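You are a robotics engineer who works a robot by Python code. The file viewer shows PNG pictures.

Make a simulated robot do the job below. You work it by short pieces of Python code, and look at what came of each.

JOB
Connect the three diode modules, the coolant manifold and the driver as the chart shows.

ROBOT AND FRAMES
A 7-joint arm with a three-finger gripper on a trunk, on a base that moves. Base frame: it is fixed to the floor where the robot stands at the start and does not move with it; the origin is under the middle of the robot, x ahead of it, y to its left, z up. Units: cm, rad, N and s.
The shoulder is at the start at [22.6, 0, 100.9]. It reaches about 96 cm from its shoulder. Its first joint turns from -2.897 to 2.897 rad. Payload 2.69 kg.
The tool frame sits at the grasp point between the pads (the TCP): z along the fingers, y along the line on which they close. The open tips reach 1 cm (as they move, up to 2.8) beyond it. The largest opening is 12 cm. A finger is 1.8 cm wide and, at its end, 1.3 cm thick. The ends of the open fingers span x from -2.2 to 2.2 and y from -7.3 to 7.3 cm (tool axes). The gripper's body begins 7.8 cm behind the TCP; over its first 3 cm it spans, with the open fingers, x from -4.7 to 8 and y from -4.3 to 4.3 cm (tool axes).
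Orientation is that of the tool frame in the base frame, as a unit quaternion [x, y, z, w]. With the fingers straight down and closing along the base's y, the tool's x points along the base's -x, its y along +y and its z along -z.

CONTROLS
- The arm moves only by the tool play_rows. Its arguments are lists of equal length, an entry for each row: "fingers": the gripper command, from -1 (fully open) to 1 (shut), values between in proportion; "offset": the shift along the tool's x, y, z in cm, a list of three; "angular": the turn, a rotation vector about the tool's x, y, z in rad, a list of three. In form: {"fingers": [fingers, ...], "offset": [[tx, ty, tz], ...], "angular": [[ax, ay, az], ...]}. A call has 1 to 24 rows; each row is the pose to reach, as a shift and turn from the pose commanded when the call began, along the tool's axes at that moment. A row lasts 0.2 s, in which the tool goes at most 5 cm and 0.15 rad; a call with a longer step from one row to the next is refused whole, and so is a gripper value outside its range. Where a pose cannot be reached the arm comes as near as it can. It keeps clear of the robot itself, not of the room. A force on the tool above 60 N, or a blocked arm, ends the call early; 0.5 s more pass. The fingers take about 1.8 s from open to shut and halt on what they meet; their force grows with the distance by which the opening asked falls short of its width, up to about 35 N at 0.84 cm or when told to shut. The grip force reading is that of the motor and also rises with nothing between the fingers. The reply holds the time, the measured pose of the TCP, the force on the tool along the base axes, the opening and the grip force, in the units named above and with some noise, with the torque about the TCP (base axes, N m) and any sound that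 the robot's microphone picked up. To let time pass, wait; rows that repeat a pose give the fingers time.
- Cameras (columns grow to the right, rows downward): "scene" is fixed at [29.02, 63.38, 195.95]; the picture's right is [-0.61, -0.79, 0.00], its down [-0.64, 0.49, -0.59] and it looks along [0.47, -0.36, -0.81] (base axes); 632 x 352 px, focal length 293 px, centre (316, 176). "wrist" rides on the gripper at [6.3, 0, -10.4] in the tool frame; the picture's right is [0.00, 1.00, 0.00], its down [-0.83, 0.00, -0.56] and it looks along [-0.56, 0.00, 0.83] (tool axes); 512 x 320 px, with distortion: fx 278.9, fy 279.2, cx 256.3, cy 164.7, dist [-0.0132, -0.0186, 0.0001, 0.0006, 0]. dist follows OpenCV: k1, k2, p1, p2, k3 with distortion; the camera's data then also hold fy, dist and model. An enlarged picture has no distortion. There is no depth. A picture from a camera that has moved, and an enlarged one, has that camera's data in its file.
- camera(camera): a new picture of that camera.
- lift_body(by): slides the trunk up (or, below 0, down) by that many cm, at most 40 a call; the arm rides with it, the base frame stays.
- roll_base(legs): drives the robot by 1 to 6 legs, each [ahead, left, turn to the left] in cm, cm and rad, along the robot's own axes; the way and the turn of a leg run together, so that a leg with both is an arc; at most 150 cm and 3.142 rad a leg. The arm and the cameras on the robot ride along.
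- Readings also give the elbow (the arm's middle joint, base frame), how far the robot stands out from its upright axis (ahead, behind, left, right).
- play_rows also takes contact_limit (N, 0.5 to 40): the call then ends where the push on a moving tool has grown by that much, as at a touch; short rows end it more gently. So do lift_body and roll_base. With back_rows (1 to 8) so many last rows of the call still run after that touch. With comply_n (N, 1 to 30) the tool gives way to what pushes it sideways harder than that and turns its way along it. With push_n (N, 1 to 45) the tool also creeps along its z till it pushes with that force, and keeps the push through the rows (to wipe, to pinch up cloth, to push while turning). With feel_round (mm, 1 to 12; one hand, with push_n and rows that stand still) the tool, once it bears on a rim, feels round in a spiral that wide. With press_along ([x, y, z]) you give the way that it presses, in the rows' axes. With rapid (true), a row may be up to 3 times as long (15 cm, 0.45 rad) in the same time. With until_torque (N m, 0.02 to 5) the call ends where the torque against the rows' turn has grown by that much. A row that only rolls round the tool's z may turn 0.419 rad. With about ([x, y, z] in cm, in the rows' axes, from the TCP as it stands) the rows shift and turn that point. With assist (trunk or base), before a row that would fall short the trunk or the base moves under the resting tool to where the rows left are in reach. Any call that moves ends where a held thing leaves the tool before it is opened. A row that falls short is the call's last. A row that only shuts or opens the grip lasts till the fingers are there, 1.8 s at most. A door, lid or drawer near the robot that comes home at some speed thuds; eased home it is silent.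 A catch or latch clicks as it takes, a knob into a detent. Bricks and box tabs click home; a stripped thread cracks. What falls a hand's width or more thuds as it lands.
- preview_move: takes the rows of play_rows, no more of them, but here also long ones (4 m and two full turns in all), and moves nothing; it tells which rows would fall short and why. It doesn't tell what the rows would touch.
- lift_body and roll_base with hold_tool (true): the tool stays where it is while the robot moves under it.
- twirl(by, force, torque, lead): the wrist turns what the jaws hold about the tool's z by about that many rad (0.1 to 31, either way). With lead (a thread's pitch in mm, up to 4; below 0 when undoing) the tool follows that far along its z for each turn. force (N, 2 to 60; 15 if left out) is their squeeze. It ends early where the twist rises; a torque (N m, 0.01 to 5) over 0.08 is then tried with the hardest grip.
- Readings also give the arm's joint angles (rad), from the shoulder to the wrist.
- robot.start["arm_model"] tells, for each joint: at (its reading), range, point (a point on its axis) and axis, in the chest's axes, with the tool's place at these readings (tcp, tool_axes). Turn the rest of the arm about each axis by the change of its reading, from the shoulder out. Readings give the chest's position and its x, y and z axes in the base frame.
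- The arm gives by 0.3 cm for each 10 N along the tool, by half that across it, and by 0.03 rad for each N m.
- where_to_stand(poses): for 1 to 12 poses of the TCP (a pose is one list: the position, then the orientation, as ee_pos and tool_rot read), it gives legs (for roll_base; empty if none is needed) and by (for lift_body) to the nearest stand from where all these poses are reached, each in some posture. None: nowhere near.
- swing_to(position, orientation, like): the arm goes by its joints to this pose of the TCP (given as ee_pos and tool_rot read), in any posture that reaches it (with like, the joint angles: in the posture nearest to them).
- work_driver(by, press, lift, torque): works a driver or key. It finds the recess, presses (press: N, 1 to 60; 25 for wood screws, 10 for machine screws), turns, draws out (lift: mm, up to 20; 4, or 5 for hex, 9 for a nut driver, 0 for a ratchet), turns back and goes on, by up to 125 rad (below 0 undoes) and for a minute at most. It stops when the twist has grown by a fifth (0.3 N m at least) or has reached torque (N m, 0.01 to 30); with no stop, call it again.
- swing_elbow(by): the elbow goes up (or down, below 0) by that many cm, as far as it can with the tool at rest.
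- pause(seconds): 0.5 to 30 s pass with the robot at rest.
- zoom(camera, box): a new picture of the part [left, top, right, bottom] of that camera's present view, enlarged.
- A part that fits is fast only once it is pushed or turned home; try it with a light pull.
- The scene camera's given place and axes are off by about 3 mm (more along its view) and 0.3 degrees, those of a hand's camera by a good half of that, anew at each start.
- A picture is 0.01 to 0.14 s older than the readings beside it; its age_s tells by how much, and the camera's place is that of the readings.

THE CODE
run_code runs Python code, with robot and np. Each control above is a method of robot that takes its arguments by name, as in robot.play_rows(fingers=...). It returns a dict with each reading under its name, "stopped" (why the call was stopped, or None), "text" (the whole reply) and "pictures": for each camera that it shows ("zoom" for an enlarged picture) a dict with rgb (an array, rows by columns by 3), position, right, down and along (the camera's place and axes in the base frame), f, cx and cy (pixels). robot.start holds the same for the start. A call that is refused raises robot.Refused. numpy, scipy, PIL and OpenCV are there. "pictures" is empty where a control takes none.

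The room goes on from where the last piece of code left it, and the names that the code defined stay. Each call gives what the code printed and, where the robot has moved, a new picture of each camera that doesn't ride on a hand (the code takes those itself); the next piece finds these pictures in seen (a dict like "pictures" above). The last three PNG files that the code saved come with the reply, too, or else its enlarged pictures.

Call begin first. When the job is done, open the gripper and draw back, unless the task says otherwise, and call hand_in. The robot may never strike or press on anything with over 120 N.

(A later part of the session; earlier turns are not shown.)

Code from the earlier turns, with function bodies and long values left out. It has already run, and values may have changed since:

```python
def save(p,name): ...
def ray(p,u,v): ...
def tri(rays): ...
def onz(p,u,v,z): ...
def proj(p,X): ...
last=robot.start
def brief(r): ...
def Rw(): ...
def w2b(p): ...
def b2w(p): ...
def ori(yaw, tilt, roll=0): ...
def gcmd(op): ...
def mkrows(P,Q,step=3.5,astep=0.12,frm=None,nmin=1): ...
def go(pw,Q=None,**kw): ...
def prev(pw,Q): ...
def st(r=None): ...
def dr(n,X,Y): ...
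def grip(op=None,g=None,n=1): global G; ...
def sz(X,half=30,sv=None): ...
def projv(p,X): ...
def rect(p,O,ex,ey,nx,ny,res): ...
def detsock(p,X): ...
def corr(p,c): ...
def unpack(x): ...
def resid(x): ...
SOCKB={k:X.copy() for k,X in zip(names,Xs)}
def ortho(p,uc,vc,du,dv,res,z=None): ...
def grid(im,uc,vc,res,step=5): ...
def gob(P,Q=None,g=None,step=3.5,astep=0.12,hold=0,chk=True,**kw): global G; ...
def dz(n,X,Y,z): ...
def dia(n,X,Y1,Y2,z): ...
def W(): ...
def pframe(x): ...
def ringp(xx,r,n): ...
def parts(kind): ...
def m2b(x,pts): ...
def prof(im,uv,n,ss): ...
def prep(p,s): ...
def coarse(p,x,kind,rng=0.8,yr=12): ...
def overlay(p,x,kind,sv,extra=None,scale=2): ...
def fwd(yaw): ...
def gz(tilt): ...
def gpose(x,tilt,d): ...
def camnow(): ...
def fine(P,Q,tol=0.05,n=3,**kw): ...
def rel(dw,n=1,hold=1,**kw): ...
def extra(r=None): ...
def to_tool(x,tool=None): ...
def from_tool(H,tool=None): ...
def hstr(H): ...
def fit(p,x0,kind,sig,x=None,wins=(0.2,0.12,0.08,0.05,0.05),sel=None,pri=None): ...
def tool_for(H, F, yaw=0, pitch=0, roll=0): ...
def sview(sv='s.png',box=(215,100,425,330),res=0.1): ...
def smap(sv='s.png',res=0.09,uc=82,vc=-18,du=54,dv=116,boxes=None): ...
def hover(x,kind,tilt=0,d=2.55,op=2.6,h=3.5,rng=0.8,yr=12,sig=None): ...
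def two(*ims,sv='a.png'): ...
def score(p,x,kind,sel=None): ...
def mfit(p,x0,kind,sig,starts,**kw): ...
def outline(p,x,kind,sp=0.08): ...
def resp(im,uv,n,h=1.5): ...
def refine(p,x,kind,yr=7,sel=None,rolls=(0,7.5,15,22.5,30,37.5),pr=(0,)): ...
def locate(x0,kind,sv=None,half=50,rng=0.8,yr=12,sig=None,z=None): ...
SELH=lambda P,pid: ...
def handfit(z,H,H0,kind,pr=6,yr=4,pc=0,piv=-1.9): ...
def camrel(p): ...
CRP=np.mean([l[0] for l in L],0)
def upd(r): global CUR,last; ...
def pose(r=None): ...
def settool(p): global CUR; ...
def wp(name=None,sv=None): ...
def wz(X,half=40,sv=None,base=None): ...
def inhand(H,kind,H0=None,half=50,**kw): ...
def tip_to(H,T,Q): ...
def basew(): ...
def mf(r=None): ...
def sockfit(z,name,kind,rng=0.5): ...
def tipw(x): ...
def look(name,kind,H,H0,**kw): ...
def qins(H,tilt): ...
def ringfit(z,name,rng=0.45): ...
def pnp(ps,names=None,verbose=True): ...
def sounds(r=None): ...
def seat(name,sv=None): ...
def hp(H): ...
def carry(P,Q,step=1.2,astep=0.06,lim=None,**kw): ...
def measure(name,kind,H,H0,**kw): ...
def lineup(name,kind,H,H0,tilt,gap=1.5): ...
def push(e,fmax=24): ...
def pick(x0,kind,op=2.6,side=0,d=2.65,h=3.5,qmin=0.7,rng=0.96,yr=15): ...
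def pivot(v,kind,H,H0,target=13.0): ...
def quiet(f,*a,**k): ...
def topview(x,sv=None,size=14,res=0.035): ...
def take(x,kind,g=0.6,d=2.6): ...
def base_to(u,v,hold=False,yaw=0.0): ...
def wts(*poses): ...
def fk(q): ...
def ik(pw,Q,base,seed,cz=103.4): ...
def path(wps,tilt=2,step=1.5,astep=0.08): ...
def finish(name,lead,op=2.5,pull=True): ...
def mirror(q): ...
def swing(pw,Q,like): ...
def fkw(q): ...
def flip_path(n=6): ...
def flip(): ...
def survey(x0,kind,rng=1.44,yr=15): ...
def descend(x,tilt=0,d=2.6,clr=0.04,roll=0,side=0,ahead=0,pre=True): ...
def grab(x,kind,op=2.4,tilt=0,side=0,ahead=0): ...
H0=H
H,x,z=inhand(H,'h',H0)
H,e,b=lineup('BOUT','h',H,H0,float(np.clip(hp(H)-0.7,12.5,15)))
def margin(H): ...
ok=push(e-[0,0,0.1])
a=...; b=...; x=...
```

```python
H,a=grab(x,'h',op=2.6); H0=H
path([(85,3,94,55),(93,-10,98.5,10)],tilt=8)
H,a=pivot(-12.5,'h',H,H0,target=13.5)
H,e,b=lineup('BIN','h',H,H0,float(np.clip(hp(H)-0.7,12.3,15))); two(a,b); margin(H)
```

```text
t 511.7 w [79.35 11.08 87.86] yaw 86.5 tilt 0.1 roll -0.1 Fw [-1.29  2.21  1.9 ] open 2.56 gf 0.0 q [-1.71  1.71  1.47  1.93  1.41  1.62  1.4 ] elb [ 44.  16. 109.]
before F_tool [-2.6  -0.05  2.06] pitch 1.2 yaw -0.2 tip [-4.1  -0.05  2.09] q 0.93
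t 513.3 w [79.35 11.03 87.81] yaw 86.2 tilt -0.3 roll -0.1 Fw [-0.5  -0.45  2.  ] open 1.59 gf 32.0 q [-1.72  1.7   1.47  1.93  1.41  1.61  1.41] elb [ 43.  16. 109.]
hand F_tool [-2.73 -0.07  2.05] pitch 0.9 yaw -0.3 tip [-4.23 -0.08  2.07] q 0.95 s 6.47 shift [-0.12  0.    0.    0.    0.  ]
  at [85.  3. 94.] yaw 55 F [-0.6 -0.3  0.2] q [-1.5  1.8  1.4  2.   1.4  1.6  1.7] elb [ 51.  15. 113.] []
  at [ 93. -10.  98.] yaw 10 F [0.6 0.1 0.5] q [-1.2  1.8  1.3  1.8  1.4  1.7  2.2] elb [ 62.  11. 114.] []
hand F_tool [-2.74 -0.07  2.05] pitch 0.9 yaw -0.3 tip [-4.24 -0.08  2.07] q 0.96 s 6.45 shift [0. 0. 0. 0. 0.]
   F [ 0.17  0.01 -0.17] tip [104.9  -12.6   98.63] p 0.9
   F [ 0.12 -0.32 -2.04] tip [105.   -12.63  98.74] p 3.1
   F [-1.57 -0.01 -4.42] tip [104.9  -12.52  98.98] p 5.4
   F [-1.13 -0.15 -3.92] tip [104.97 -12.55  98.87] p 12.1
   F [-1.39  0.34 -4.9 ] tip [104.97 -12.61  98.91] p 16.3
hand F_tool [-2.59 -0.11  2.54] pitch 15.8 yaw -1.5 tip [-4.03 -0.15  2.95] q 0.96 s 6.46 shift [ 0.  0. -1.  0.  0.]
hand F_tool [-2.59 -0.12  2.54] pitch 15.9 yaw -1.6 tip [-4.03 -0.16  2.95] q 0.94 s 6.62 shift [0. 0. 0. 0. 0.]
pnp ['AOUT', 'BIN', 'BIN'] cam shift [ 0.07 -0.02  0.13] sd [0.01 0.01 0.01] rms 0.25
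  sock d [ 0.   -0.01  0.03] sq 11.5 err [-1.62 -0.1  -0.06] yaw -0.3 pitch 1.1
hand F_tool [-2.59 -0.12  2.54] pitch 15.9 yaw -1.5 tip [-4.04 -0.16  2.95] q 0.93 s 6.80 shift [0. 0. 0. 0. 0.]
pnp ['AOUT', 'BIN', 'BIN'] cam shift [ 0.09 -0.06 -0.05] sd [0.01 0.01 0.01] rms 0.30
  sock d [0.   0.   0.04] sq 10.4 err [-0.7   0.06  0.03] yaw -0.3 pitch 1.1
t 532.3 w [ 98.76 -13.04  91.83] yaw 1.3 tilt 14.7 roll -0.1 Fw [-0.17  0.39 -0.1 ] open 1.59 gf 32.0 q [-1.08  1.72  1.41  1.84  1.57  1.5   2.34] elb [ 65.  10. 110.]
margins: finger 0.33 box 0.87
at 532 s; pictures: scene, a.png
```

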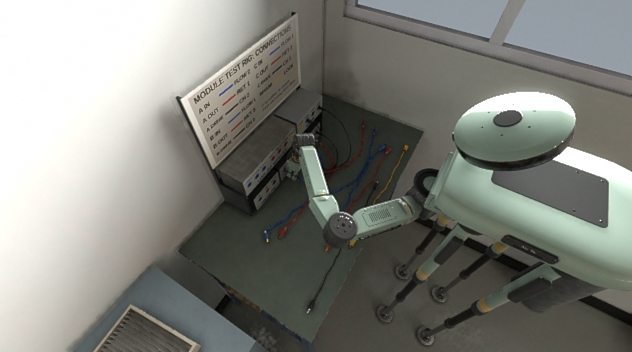

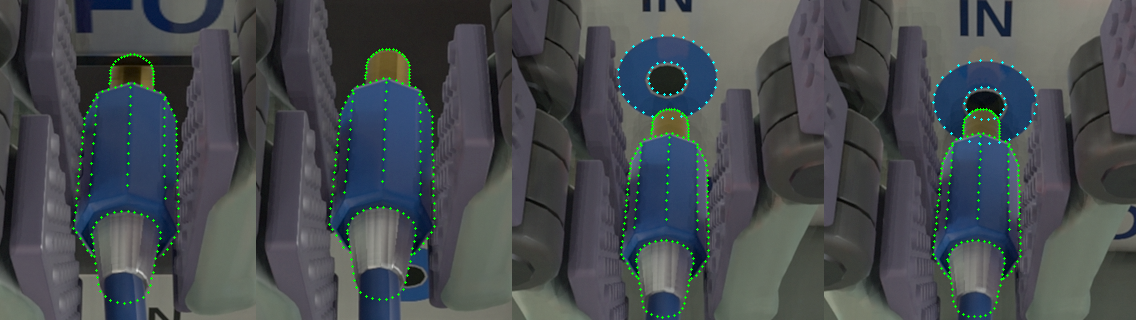

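```python
ok=push(e-[0,0,0.07])
if ok:
    a=finish('BIN','B2',op=2.4); two(a)
    go([92,-5,101],ori(15,10)); go([72,34,100],ori(80,0)); st()
    smap('b.png')
else: wz(SOCKB['BIN'],50,'a.png')
```

```text
depth 0.19 [-0.82  0.55 -0.37] []
  depth 0.43 [-3.67  0.85  1.31] []
  depth 0.55 [-3.79  0.74  1.37] []
  depth 0.83 [-6.71  1.68  1.77] []
  depth 1.03 [-13.     1.88   1.69] []
  depth 1.09 [-14.96   2.07   1.53] []
  depth 1.49 [-12.19   1.56   1.56] ['heard: snap']
  home [100.9  -13.16  91.81] [-14.05   1.58   1.76] []
  pull [-0.03 -0.01 -0.05] [ 4.56  1.83 -0.27] []
seat BIN gap 0.01 [ 0.13 -0.05  0.55] q 0.91
t 555.0 w [ 72.06  34.03 100.  ] yaw 80.0 tilt -0.0 roll 0.0 Fw [ 0.56 -0.22 -0.8 ] open 2.42 gf 0.0 q [-1.73  1.84  1.41  1.2   1.37  1.82  2.23] elb [ 43.  15. 114.]
at 555 s; pictures: scene, a.png, b.png
```

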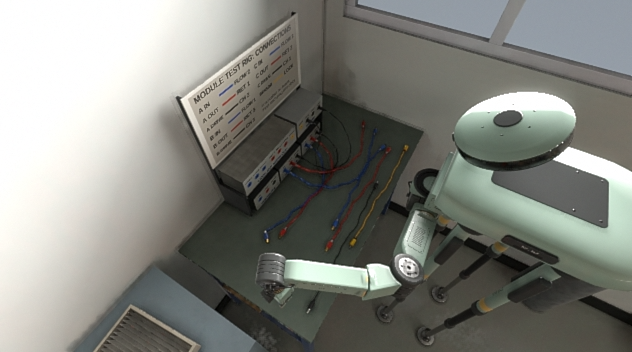

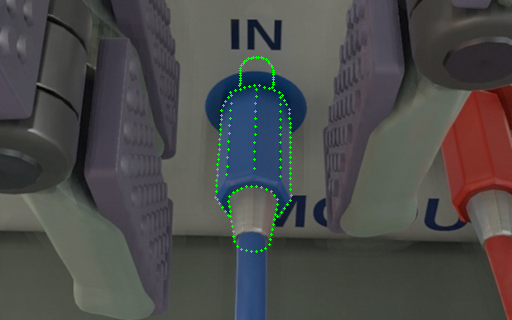

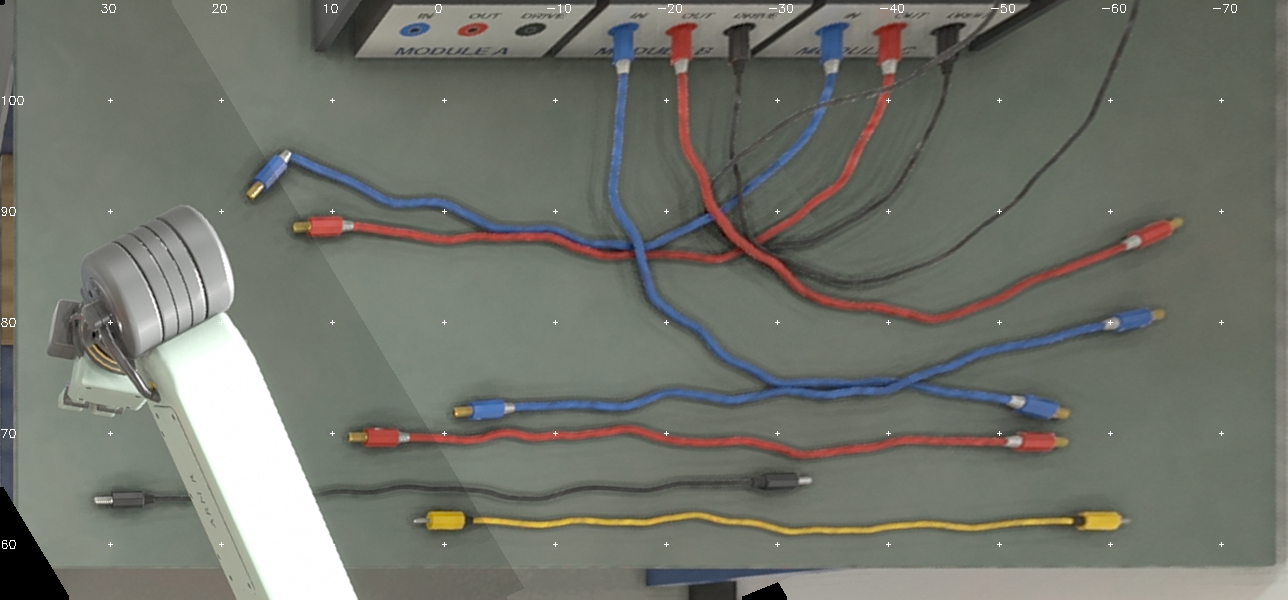

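```python
go([75,10,100],ori(85,0))
base_to(16,-8); st()
x,q,b=survey([69.7,7.9,85.8,90,0,0],'h'); two(b); assert q>0.8
H,a=grab(x,'h',op=2.6); H0=H
path([(78,4,94,55),(92,0,98.5,10)],tilt=8)
H,a=pivot(-0.2,'h',H,H0,target=13.0)
H,e,b=lineup('AOUT','h',H,H0,float(np.clip(hp(H)-0.7,12.3,15))); two(a,b,sv='b.png'); margin(H)
```

```text
base (array([16.37, -7.87]), -0.009000000000000008)
t 558.5 w [ 68.76  21.77 100.27] yaw 84.5 tilt 0.1 roll -0.1 Fw [0.42 0.26 0.1 ] open 2.42 gf 0.0 q [-1.83  1.91  1.26  1.93  1.14  1.72  1.48] elb [ 33.  25. 117.]
plug [69.67  7.74 85.8  89.66  0.71  0.89] q 0.92 s 6.76
t 566.4 w [69.75  5.05 87.86] yaw 89.4 tilt -0.0 roll 0.0 Fw [-0.6   0.12  0.6 ] open 2.61 gf 0.1 q [-1.62  1.85  1.45  2.34  1.28  1.47  0.85] elb [ 41.  27. 114.]
before F_tool [-2.48  0.04  2.01] pitch 1.5 yaw 0.1 tip [-3.98  0.04  2.05] q 0.94
t 568.0 w [69.75  5.05 87.85] yaw 89.4 tilt -0.0 roll 0.0 Fw [-0.88 -0.62 -0.3 ] open 1.6 gf 29.8 q [-1.62  1.85  1.45  2.34  1.28  1.47  0.85] elb [ 41.  27. 114.]
hand F_tool [-2.49 -0.07  2.01] pitch 1.5 yaw -0.2 tip [-3.99 -0.07  2.05] q 0.93 s 6.63 shift [0. 0. 0. 0. 0.]
  at [78.  4. 94.] yaw 55 F [0.  0.1 0.6] q [-1.4  1.9  1.4  2.1  1.3  1.6  1.4] elb [ 48.  25. 116.] []
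  at [92. -0. 98.] yaw 10 F [ 0.1 -0.4 -0.5] q [-1.   1.9  1.4  1.7  1.4  1.6  2.3] elb [ 60.  19. 114.] []
hand F_tool [-2.51 -0.07  2.02] pitch 1.8 yaw -0.3 tip [-4.01 -0.08  2.07] q 0.95 s 6.58 shift [-0.03  0.02  1.    0.    0.  ]
   F [-0.3   0.16  0.02] tip [105.19  -0.06  98.65] p 4.2
   F [ 0.06 -0.68 -3.56] tip [105.22  -0.12  98.89] p 4.5
   F [-1.55 -0.04 -4.38] tip [105.16  -0.03  98.94] p 10.3
   F [-1.58  0.09 -3.96] tip [105.28  -0.15  98.78] p 17.0
hand F_tool [-2.41 -0.11  2.41] pitch 13.7 yaw -1.5 tip [-3.87 -0.15  2.77] q 0.94 s 6.54 shift [ 0.06  0.   -4.    0.    0.  ]
hand F_tool [-2.41 -0.12  2.41] pitch 13.8 yaw -1.5 tip [-3.87 -0.16  2.77] q 0.86 s 6.59 shift [0. 0. 0. 0. 0.]
pnp ['AOUT', 'AOUT'] cam shift [-0.05 -0.08  0.06] sd [0.09 0.03 0.07] rms 0.24
  sock d [ 0.   -0.03  0.03] sq 12.0 err [-1.88  0.04  0.02] yaw -0.2 pitch 0.8
hand F_tool [-2.42 -0.11  2.41] pitch 13.8 yaw -1.6 tip [-3.87 -0.16  2.77] q 0.93 s 6.76 shift [0. 0. 0. 0. 0.]
pnp ['AOUT', 'AOUT'] cam shift [-0.09  0.01  0.01] sd [0.08 0.03 0.07] rms 0.32
  sock d [ 0.   -0.01  0.06] sq 10.8 err [-0.79 -0.07  0.14] yaw -0.1 pitch 0.8
t 587.3 w [99.05 -0.25 91.81] yaw 1.3 tilt 12.9 roll 0.0 Fw [-0.24 -0.34  0.2 ] open 1.6 gf 29.9 q [-0.93  1.75  1.48  1.54  1.53  1.49  2.49] elb [ 63.  18. 111.]
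margins: finger 0.14 box 0.29
at 587 s; pictures: scene, a.png, b.png
```

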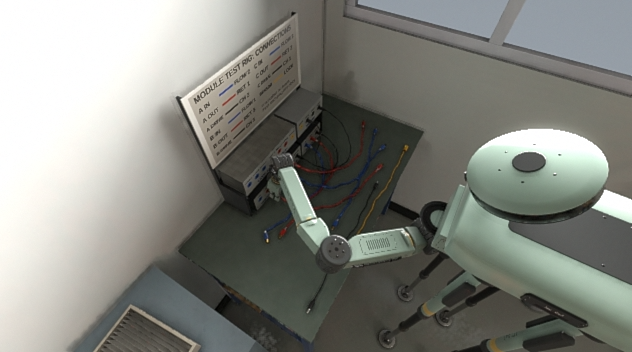

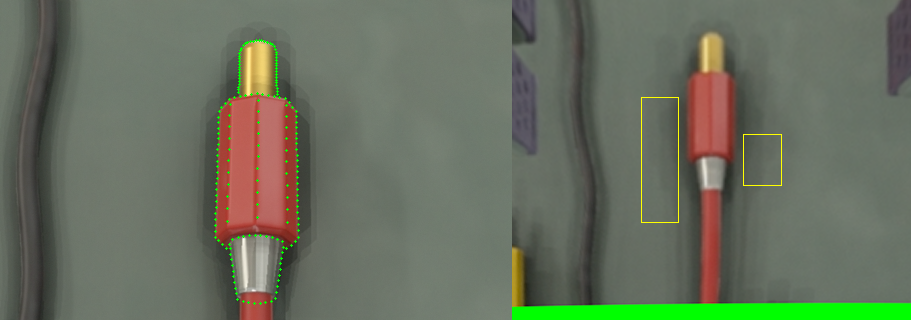

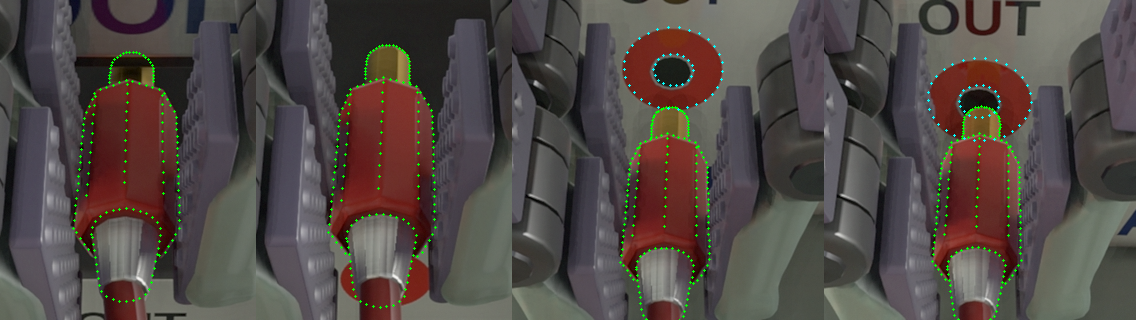

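```python
ok=push(e-[0,0,0.11])
if ok:
    a=finish('AOUT','R3',op=2.5)
    go([90,8,101],ori(20,10)); go([68,26,98],ori(85,0))
    x,q,b=survey([64.0,30.0,85.8,91,0,0],'k'); two(a,b); st()
else: wz(SOCKB['AOUT'],50,'a.png')
```

```text
depth 0.07 [-2.88  1.41  1.12] []
  depth 0.19 [-4.27  1.65  1.73] []
  depth 0.56 [-3.81  0.83  1.58] []
  depth 0.70 [-8.45  1.05  1.55] []
  depth 0.89 [-14.22   1.28   1.48] []
  depth 1.25 [-11.92   1.54   0.91] ['heard: snap']
  home [101.08  -0.12  91.77] [-15.46   1.53   1.34] []
  pull [-0.02 -0.   -0.05] [2.42 1.82 1.22] []
seat AOUT gap -0.01 [ 0.02 -0.5  -0.35] q 0.97
plug [64.06 30.52 85.8  91.15  0.55  3.04] q 0.77 s 6.21
t 607.9 w [64.09 27.53 94.36] yaw 91.0 tilt 0.4 roll 0.0 Fw [ 0.54 -0.53 -0.5 ] open 8.04 gf 0.2 q [-1.98  1.8   1.34  1.97  1.28  1.69  1.51] elb [ 28.  25. 112.]
at 608 s; pictures: scene, a.png
```

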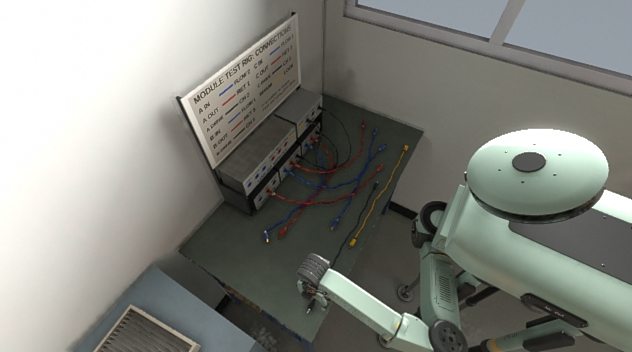

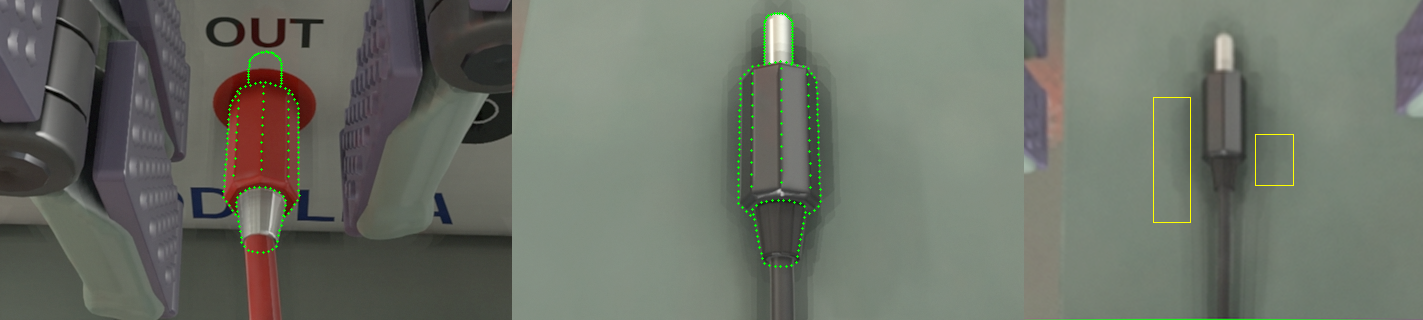

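```python
H,a=grab(x,'k',op=2.6); H0=H
path([(76,22,95,62),(88,6,99,25),(94,-4,99,5)],tilt=8)
H,a=pivot(-5.15,'k',H,H0,target=13.0)
H,e,b=lineup('ADRV','k',H,H0,float(np.clip(hp(H)-0.7,12.3,15))); two(a,b,sv='b.png'); margin(H)
```

```text
t 614.0 w [64.15 28.08 87.82] yaw 91.5 tilt 0.0 roll -0.3 Fw [0.02 1.17 1.1 ] open 2.58 gf 0.0 q [-1.98  1.72  1.46  2.    1.4   1.61  1.5 ] elb [ 28.  26. 109.]
before F_tool [-2.44  0.09  2.13] pitch 0.7 yaw 0.1 tip [-3.94  0.09  2.15] q 0.87
before F_tool [-2.45  0.05  1.96] pitch 1.5 yaw 0.2 tip [-3.95  0.05  2.  ] q 0.83
t 616.5 w [64.26 28.   87.76] yaw 91.0 tilt -0.0 roll -0.2 Fw [0.07 0.19 0.3 ] open 1.57 gf 31.7 q [-1.98  1.72  1.46  2.    1.4   1.61  1.51] elb [ 28.  26. 109.]
hand F_tool [-2.45 -0.07  1.97] pitch 1.6 yaw -0.1 tip [-3.95 -0.08  2.01] q 0.90 s 6.12 shift [0. 0. 0. 0. 0.]
  at [76. 22. 95.] yaw 62 F [ 1.  -1.  -0.3] q [-1.6  1.8  1.4  1.9  1.4  1.7  1.8] elb [ 40.  26. 113.] []
  at [88.  6. 99.] yaw 25 F [-0.1 -0.9  0.3] q [-1.2  1.9  1.3  1.8  1.4  1.7  2.1] elb [ 54.  23. 115.] []
  at [94. -4. 99.] yaw 5 F [ 0.2 -0.2  0.7] q [-0.9  1.9  1.4  1.6  1.4  1.7  2.3] elb [ 63.  17. 115.] []
hand F_tool [-2.43 -0.07  1.94] pitch 0.8 yaw -0.4 tip [-3.93 -0.08  1.96] q 0.90 s 6.26 shift [ 0.03  0.   -1.    0.    0.  ]
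   F [-0.29  0.17  0.04] tip [105.02  -5.21  98.73] p 1.0
   F [-0.11  0.26 -0.33] tip [105.19  -5.14  98.64] p 5.7
   F [-0.38  0.23 -3.68] tip [105.24  -5.28  98.89] p 5.9
   F [-1.59  0.86 -4.48] tip [105.29  -5.27  98.77] p 13.0
   F [-1.61  0.25 -4.22] tip [105.15  -5.23  98.91] p 16.8
hand F_tool [-2.42 -0.1   2.33] pitch 12.6 yaw -0.9 tip [-3.88 -0.12  2.66] q 0.88 s 6.22 shift [ 0.   -0.02 -4.    1.    0.  ]
hand F_tool [-2.42 -0.1   2.34] pitch 12.8 yaw -1.0 tip [-3.89 -0.12  2.67] q 0.74 s 6.38 shift [0. 0. 1. 0. 0.]
pnp ['AIN', 'ADRV', 'ADRV'] cam shift [ 0.01  0.01 -0.14] sd [0.01 0.01 0.01] rms 0.31
  sock d [ 0.   -0.03  0.05] sq 11.9 err [-1.75 -0.09  0.06] yaw 0.1 pitch 0.1
hand F_tool [-2.42 -0.09  2.33] pitch 12.6 yaw -1.2 tip [-3.88 -0.12  2.66] q 0.82 s 6.40 shift [0.03 0.02 0.   0.   0.  ]
pnp ['AIN', 'ADRV', 'ADRV'] cam shift [-0.11  0.03  0.02] sd [0.01 0.01 0.01] rms 0.31
  sock d [ 0.   -0.03 -0.02] sq 11.8 err [-0.76  0.01  0.06] yaw -0.2 pitch -0.1
t 639.1 w [98.89 -5.18 91.59] yaw 1.0 tilt 12.9 roll -0.1 Fw [0.44 0.58 0.1 ] open 1.57 gf 30.6 q [-0.85  1.76  1.49  1.56  1.53  1.49  2.4 ] elb [ 65.  16. 111.]
margins: finger 0.12 box 0.22
at 639 s; pictures: scene, b.png
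```

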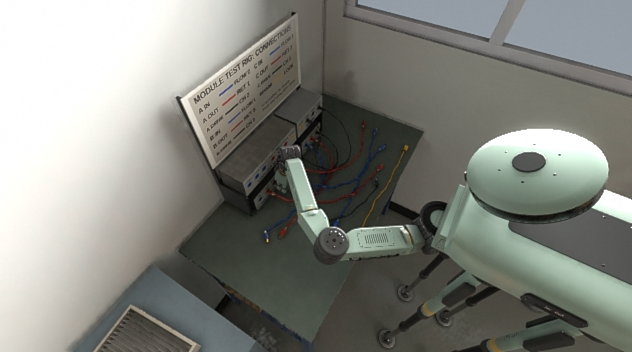

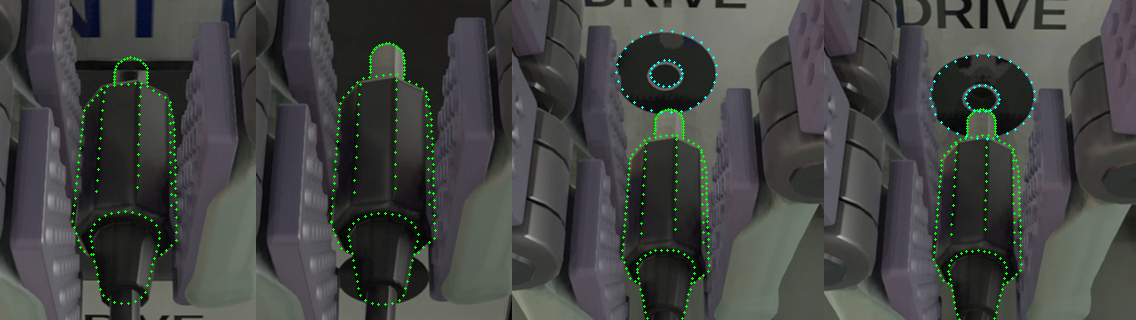

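```python
ok=push(e-[0,0,0.15])
if ok:
    a=finish('ADRV','K3',op=2.4); two(a)
    go([92,2,101],ori(15,10)); go([70,36,101],ori(80,0)); st()
    smap('b.png')
else: wz(SOCKB['ADRV'],50,'a.png')
```

```text
depth -0.00 [-0.25  1.23 -0.06] []
  depth 0.22 [-3.45  2.95 -0.43] []
  depth 0.56 [-3.12  2.75 -0.08] []
  depth 0.61 [-7.47  4.12  0.2 ] []
  depth 0.68 [-11.22   3.23  -0.31] []
  depth 1.12 [-10.15   3.71   0.03] ['heard: snap']
  home [100.98  -5.15  91.81] [-12.38   2.56   0.27] []
  pull [-0.03 -0.01 -0.04] [3.32 3.82 0.34] []
seat ADRV gap 0.06 [ 0.47 -0.81 13.55] q 0.91
t 661.1 w [ 70.14  36.15 100.73] yaw 79.8 tilt -0.3 roll -0.1 Fw [1.21 0.07 0.  ] open 2.41 gf 0.0 q [-1.74  1.85  1.34  1.47  1.3   1.82  1.94] elb [ 37.  26. 114.]
at 661 s; pictures: scene, a.png, b.png
```

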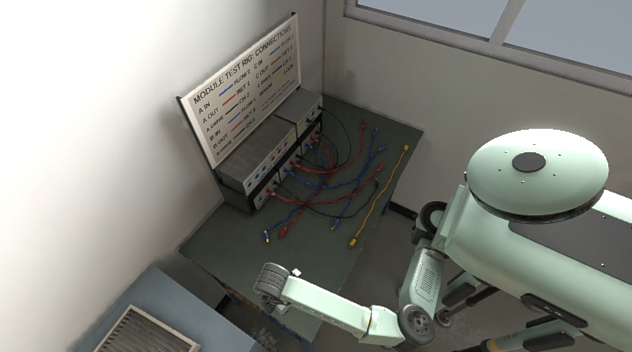

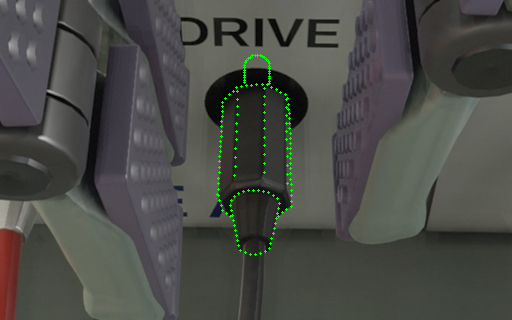

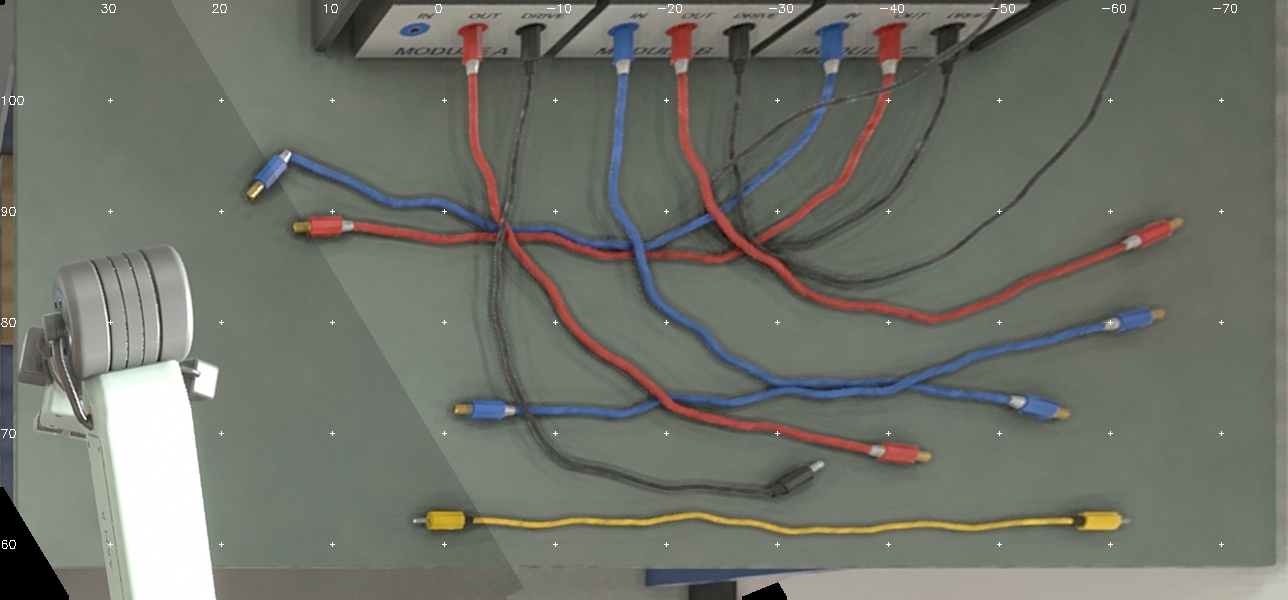

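```python
base_to(0,-10)
go([68,-10,104],ori(90,0)); st()
flip()
base_to(2,-26); go([66,-50,101],ori(-80,0)); st()
base_to(17,-26); st()
x,q,b=survey([88.4,-63.8,85.8,-68,0,0],'h'); two(b); st()
```

```text
base (array([ -0.32, -10.42]), -0.01100000000000001)
t 666.1 w [ 67.89 -10.27 104.34] yaw 89.9 tilt -0.1 roll 0.2 Fw [ 0.19 -0.07 -0.2 ] open 2.41 gf 0.1 q [-1.    2.03  1.3   1.76  1.06  1.73  0.71] elb [ 43.  15. 120.]
[ 66. -34. 128.] [-0.8  1.9  1.   1.5  0.5  1.2  0.6] None
[ 61. -28. 152.] [-0.7  1.9  0.9  1.4 -0.5  1.   0.8] None
[ 61. -10. 160.] [ 0.8  2.1 -1.3  1.3  1.8  1.6 -0.6] None
[ 61.   7. 152.] [ 0.7  2.  -1.   1.4  0.7  1.  -0.8] None
[ 66.  13. 128.] [ 0.7  1.8 -0.9  1.5 -0.7  1.3 -0.5] None
[ 68. -11. 104.] [ 1.   2.  -1.3  1.8 -1.1  1.7 -0.7] None
t 680.3 w [ 67.81 -10.78 104.43] yaw -90.3 tilt -0.3 roll -0.4 Fw [ 0.11  0.28 -0.1 ] open 2.41 gf 0.0 q [ 0.99  2.01 -1.29  1.75 -1.07  1.74 -0.7 ] elb [ 43. -36. 120.]
base (array([  2.65, -25.96]), -0.0030000000000000027)
t 684.5 w [ 65.98 -49.7  101.18] yaw -80.0 tilt -0.0 roll -0.2 Fw [-1.34  0.41  0.1 ] open 2.41 gf 0.1 q [ 1.45  1.88 -1.28  1.74 -1.21  1.79 -1.37] elb [ 33. -59. 116.]
base (array([ 16.66, -25.79]), -0.0020000000000000018)
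t 686.1 w [ 80.23 -49.96 101.14] yaw -80.3 tilt -0.0 roll -0.2 Fw [0.48 0.14 0.  ] open 2.41 gf 0.1 q [ 1.45  1.88 -1.28  1.74 -1.21  1.79 -1.37] elb [ 47. -59. 116.]
plug [ 88.16 -64.16  85.8  -66.31   0.87  21.39] q 0.90 s 6.45
t 687.8 w [ 87.39 -61.45  94.38] yaw -68.1 tilt 0.1 roll 0.2 Fw [ 0.09 -0.04  0.1 ] open 7.96 gf 0.0 q [ 1.3   1.76 -1.44  1.32 -1.41  1.74 -1.92] elb [ 52. -59. 111.]
at 688 s; pictures: scene, a.png
```

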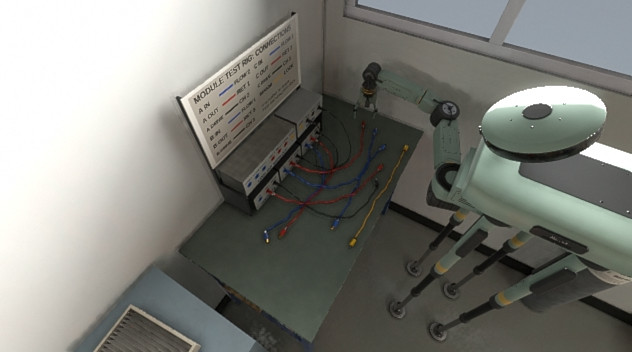

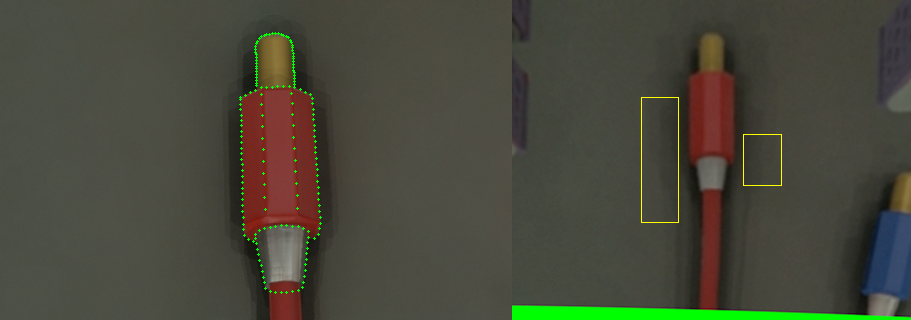

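```python
H,a=grab(x,'h',op=2.6,tilt=2); H0=H
path([(78,-54,96,-68),(74,-36,101,-45),(80,-22,105,-20)])
base_to(22,-20,hold=True)
path([(94,-16,106.6,-2)])
H,e,b=lineup('RET3','h',H,H0,3); two(a,b)
sz(w2b([88,-22,95]),45,'b.png');
```

```text
t 694.3 w [ 87.02 -61.74  87.9 ] yaw -66.5 tilt 2.0 roll -0.1 Fw [ 0.47 -0.18  0.3 ] open 2.6 gf 0.0 q [ 1.34  1.69 -1.51  1.42 -1.5   1.64 -1.91] elb [ 51. -60. 108.]
before F_tool [-2.15  0.14  2.15] pitch 4.0 yaw 0.1 tip [-3.64  0.14  2.25] q 0.92
before F_tool [-2.71  0.08  2.21] pitch 3.3 yaw 0.0 tip [-4.21  0.08  2.29] q 0.96
t 696.8 w [ 86.82 -61.34  87.9 ] yaw -66.5 tilt 1.4 roll -0.0 Fw [-0.39  0.37 -0.1 ] open 1.48 gf 24.5 q [ 1.34  1.68 -1.5   1.42 -1.49  1.65 -1.9 ] elb [ 51. -60. 108.]
hand F_tool [-2.71 -0.08  2.21] pitch 3.3 yaw -0.5 tip [-4.21 -0.1   2.3 ] q 1.00 s 6.77 shift [ 0.  0.  0. -1.  0.]
  at [ 78. -54.  96.] yaw -68 F [-0.6 -0.3 -0.5] q [ 1.6  1.8 -1.3  1.8 -1.3  1.7 -1.6] elb [ 43. -61. 113.] []
  at [ 74. -36. 101.] yaw -45 F [-0.6 -0.3 -0.5] q [ 1.4  1.9 -1.1  2.1 -1.1  1.8 -1.5] elb [ 47. -60. 116.] []
  at [ 80. -22. 105.] yaw -20 F [-0.1 -0.5  0. ] q [ 1.   2.  -1.2  1.9 -1.1  1.8 -1.7] elb [ 60. -51. 120.] []
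base (array([ 22.06, -20.02]), 0.0010000000000000009)
  at [ 94. -16. 107.] yaw -2 F [-0.1  1.3  0. ] q [ 0.8  1.9 -1.2  1.6 -1.2  1.9 -2.2] elb [ 71. -41. 118.] []
hand F_tool [-2.71 -0.11  2.22] pitch 3.5 yaw -1.2 tip [-4.21 -0.14  2.31] q 0.90 s 6.96 shift [ 0.  0.  0. -1.  0.]
pnp ['FLOW3', 'RET3', 'LOCK', 'AIN', 'RET3'] cam shift [ 0.08  0.07 -0.  ] sd [0. 0. 0.] rms 0.38
  sock d [ 0.   -0.01 -0.06] sq 12.0 err [-1.79  0.04 -0.05] yaw -0.7 pitch 0.4
hand F_tool [-2.72 -0.1   2.2 ] pitch 2.9 yaw -1.2 tip [-4.22 -0.13  2.27] q 0.89 s 6.89 shift [ 0.  0. -1.  0.  0.]
pnp ['FLOW3', 'RET1', 'RET3', 'LOCK', 'AIN', 'RET3'] cam shift [ 0.07  0.03 -0.01] sd [0.   0.   0.01] rms 0.42
  sock d [ 0.   -0.03 -0.02] sq 11.4 err [-0.76  0.05  0.02] yaw -0.7 pitch -0.3
t 713.1 w [ 98.97 -16.06 106.37] yaw 0.5 tilt 3.2 roll 0.1 Fw [ 0.36 -0.46 -0.4 ] open 1.48 gf 24.1 q [ 0.68  1.93 -1.28  1.41 -1.28  1.85 -2.33] elb [ 72. -39. 117.]
at 713 s; pictures: scene, a.png, b.png
```

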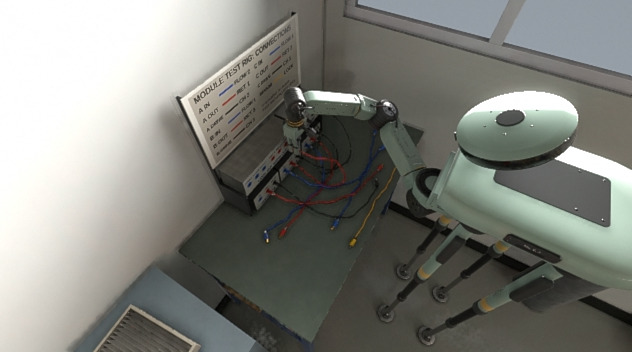

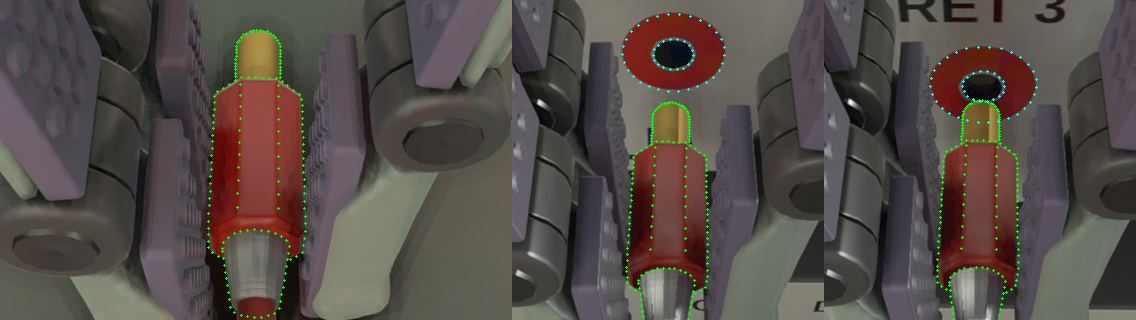

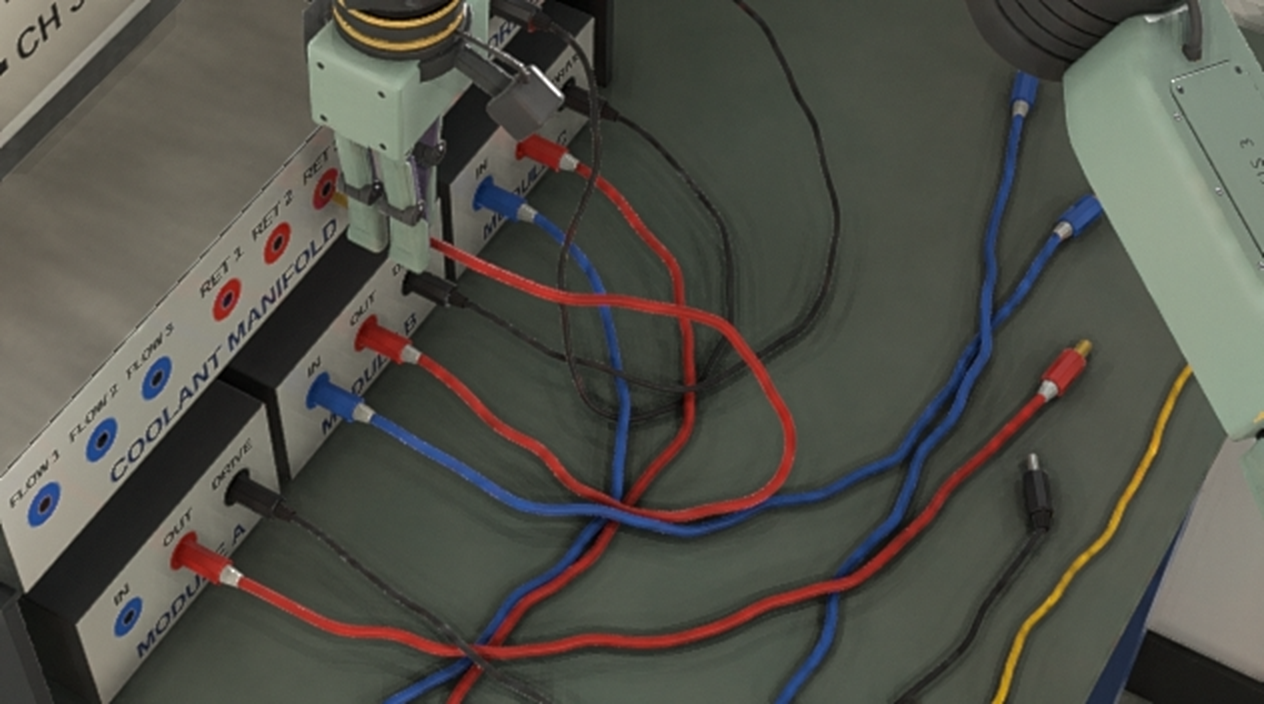

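```python
ok=push(e-[0,0,0.05])
if ok:
    a=finish('RET3','R2',op=2.4); two(a)
    go([92,-18,112],ori(-5,20)); 
    base_to(10,-22); st()
    go([70,-30,104],ori(-58,5)); 
    x,q,b=survey([66.4,-32.5,85.8,-58,0,0],'k'); two(a,b); st()
else: wz(SOCKB['RET3'],50,'a.png')
```

```text
depth 0.11 [-2.04 -0.3   0.5 ] []
  depth 0.25 [-3.09  0.25  0.91] []
  depth 0.43 [-6.3   0.57  1.03] []
  depth 0.69 [-6.05 -0.29 -0.36] []
  depth 0.78 [-12.16  -1.     0.77] []
  depth 0.94 [-17.16  -0.22   0.02] []
  depth 1.38 [-14.63  -0.82  -0.96] ['heard: snap']
  home [101.12 -16.07 106.47] [-15.58  -1.54   0.54] []
  pull [-0.04 -0.02 -0.03] [1.91 1.23 0.32] []
seat RET3 gap 0.05 [ 0.07 -1.28 24.11] q 0.99
base (array([ 10.24, -22.07]), -0.009000000000000008)
t 733.1 w [ 80.18 -20.12 112.12] yaw -5.3 tilt 20.0 roll -0.1 Fw [-0.05 -0.41 -0.6 ] open 2.37 gf 0.1 q [ 0.97  2.02 -1.07  1.81 -1.31  1.74 -2.08] elb [ 53. -47. 121.]
plug [ 66.28 -31.94  85.8  -58.51   0.16  20.63] q 0.84 s 5.38
t 736.6 w [ 65.03 -30.34  94.42] yaw -57.8 tilt 0.0 roll -0.1 Fw [-0.26 -0.11 -0.1 ] open 8.03 gf 0.0 q [ 1.44  1.82 -1.24  2.29 -1.17  1.64 -1.24] elb [ 40. -56. 114.]
at 737 s; pictures: scene, a.png
```

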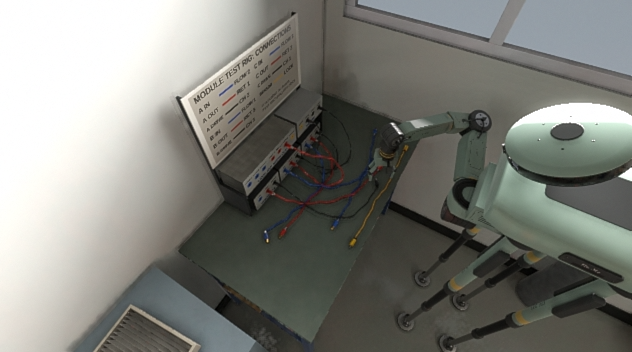

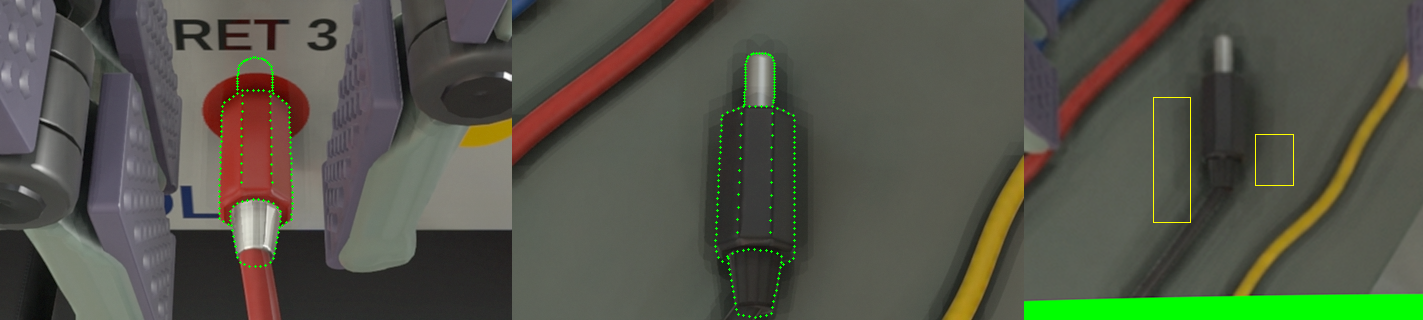

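```python
H,a=grab(x,'k',op=2.5,tilt=2,side=0.15,ahead=0.6); H0=H
path([(70,-28,103,-45)],tilt=6)
path([(78,-22,113,-20)],tilt=20)
base_to(22,-28,hold=False); st()
sz(w2b([88,-22,97]),48,'b.png');
H,x,z=inhand(H,'k',H0); two(a,overlay(z,x,'k',None,scale=1))
```

```text
t 744.4 w [ 64.82 -29.64  87.89] yaw -58.2 tilt 1.6 roll -0.2 Fw [ 0.52 -0.31 -0.2 ] open 2.44 gf 0.1 q [ 1.41  1.77 -1.41  2.37 -1.34  1.55 -1.16] elb [ 41. -56. 112.]
before F_tool [-2.56 -0.06  2.3 ] pitch 1.8 yaw -0.3 tip [-4.06 -0.07  2.34] q 0.93
t 746.0 w [ 64.82 -29.64  87.89] yaw -58.2 tilt 1.6 roll -0.2 Fw [ 0.57  0.1  -0.5 ] open 1.45 gf 29.3 q [ 1.41  1.77 -1.41  2.37 -1.34  1.55 -1.16] elb [ 41. -56. 112.]
hand F_tool [-2.57 -0.08  2.29] pitch 1.8 yaw -1.2 tip [-4.07 -0.11  2.34] q 0.91 s 6.37 shift [ 0.    0.02  0.   -1.    0.  ]
  at [ 70. -28. 103.] yaw -45 F [-0.3 -0.5  0.2] q [ 1.3  1.9 -1.1  2.1 -1.1  1.8 -1.4] elb [ 45. -53. 118.] []
  at [ 78. -22. 113.] yaw -20 F [-1.  -0.3  0.3] q [ 1.   2.1 -1.1  1.8 -1.3  1.8 -1.8] elb [ 51. -47. 123.] []
base (array([ 21.53, -27.86]), -0.01100000000000001)
t 753.7 w [ 89.87 -27.81 112.91] yaw -20.1 tilt 20.3 roll -0.1 Fw [ 0.39 -0.37  0.  ] open 1.45 gf 29.4 q [ 1.03  2.07 -1.05  1.85 -1.28  1.78 -1.84] elb [ 63. -53. 123.]
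hand F_tool [-2.63 -0.09  2.34] pitch 3.1 yaw -1.3 tip [-4.12 -0.13  2.42] q 0.93 s 6.33 shift [-0.06  0.    1.    0.    0.  ]
at 754 s; pictures: scene, b.png, a.png
```

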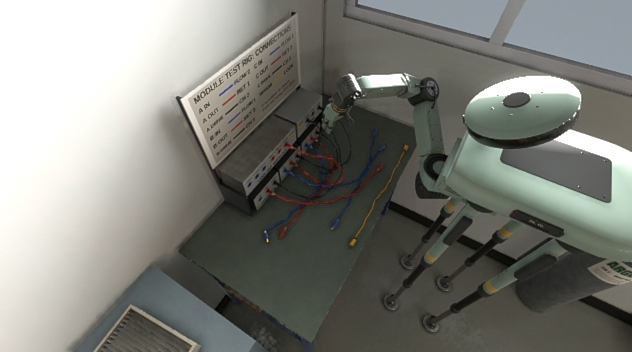

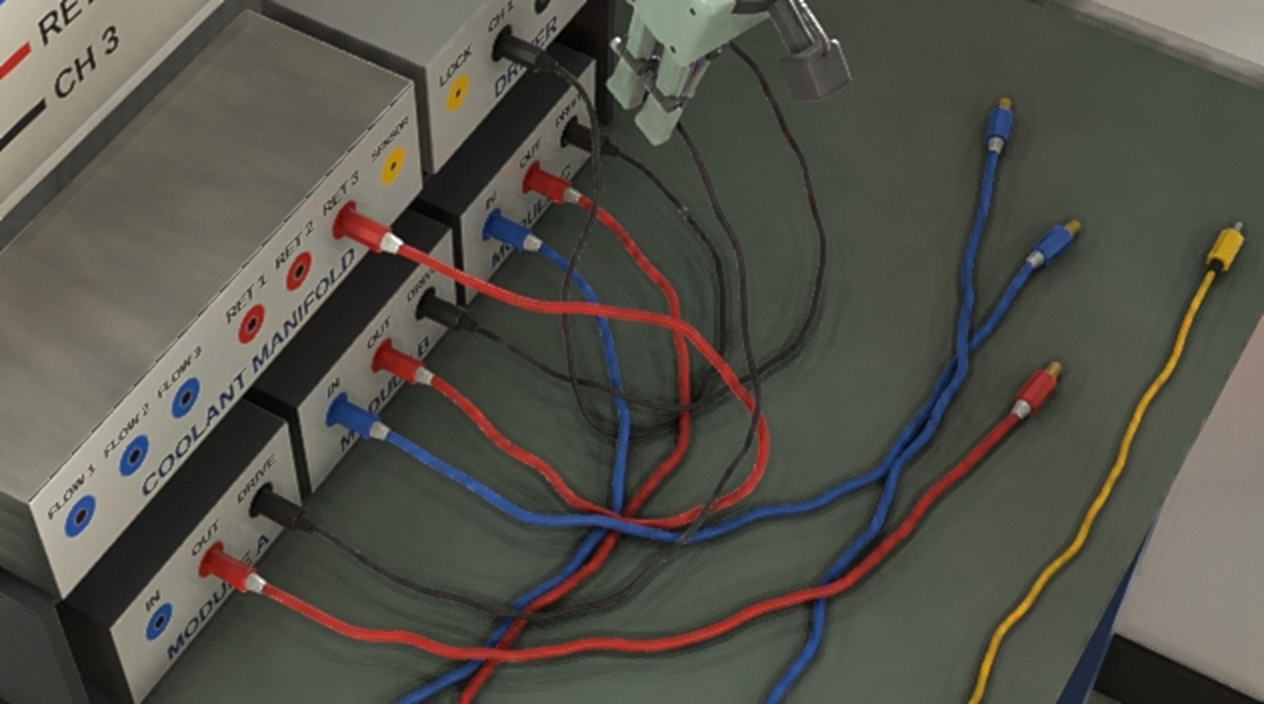

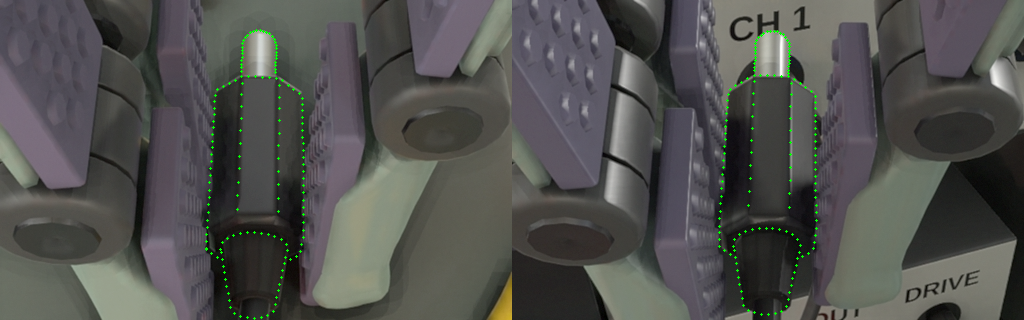

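```python
def renorm(H,zp):
    pv=H[0]+H[1].apply([-1.9,0,0]); d=pv-CRP; return (H[0]+d*(zp-pv[2])/d[2],H[1])
H=renorm(H,2.1); H0=H; print(hstr(H))
carry([93,-37,111],ori(-3,12),lim=4); st()
carry([96,-38,107.5],ori(0,4),lim=4); st()
H,e,b=lineup('CH2','k',H,H0,2.5); two(b)
```

```text
F_tool [-2.55 -0.09  2.2 ] pitch 3.1 yaw -1.3 tip [-4.05 -0.13  2.28]
t 758.8 w [ 93.05 -37.05 111.01] yaw -2.9 tilt 12.1 roll -0.2 Fw [ 0.62 -0.35 -0.7 ] open 1.45 gf 29.5 q [ 1.08  1.92 -1.08  1.66 -1.3   1.85 -2.4 ] elb [ 63. -56. 118.]
t 761.1 w [ 95.93 -37.91 107.61] yaw -0.1 tilt 4.3 roll -0.1 Fw [-0.17 -0.15  0.2 ] open 1.45 gf 29.2 q [ 0.98  1.89 -1.19  1.49 -1.3   1.9  -2.53] elb [ 66. -55. 116.]
hand F_tool [-2.56 -0.09  2.25] pitch 4.6 yaw -1.5 tip [-4.05 -0.13  2.37] q 0.74 s 5.75 shift [0. 0. 1. 0. 0.]
pnp ['LOCK', 'CH2', 'CH2'] cam shift [0.02 0.07 0.07] sd [0.01 0.01 0.01] rms 0.38
  sock d [ 0.   -0.01 -0.06] sq 12.0 err [-1.83  0.09  0.1 ] yaw -0.2 pitch 2.3
hand F_tool [-2.58 -0.09  2.25] pitch 4.4 yaw -1.5 tip [-4.07 -0.13  2.36] q 0.79 s 6.53 shift [-0.03  0.    1.    0.    0.  ]
pnp ['LOCK', 'CH2', 'CH2'] cam shift [ 0.09 -0.01  0.12] sd [0.01 0.01 0.01] rms 0.46
  sock d [ 0.   -0.02  0.02] sq 11.4 err [-0.65 -0.07 -0.17] yaw -0.3 pitch 2.1
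t 764.1 w [ 99.29 -38.24 106.42] yaw 1.4 tilt 2.2 roll 0.3 Fw [-0.04 -0.09 -0.2 ] open 1.45 gf 29.1 q [ 0.89  1.88 -1.24  1.35 -1.34  1.91 -2.62] elb [ 68. -53. 116.]
at 764 s; pictures: scene, a.png
```

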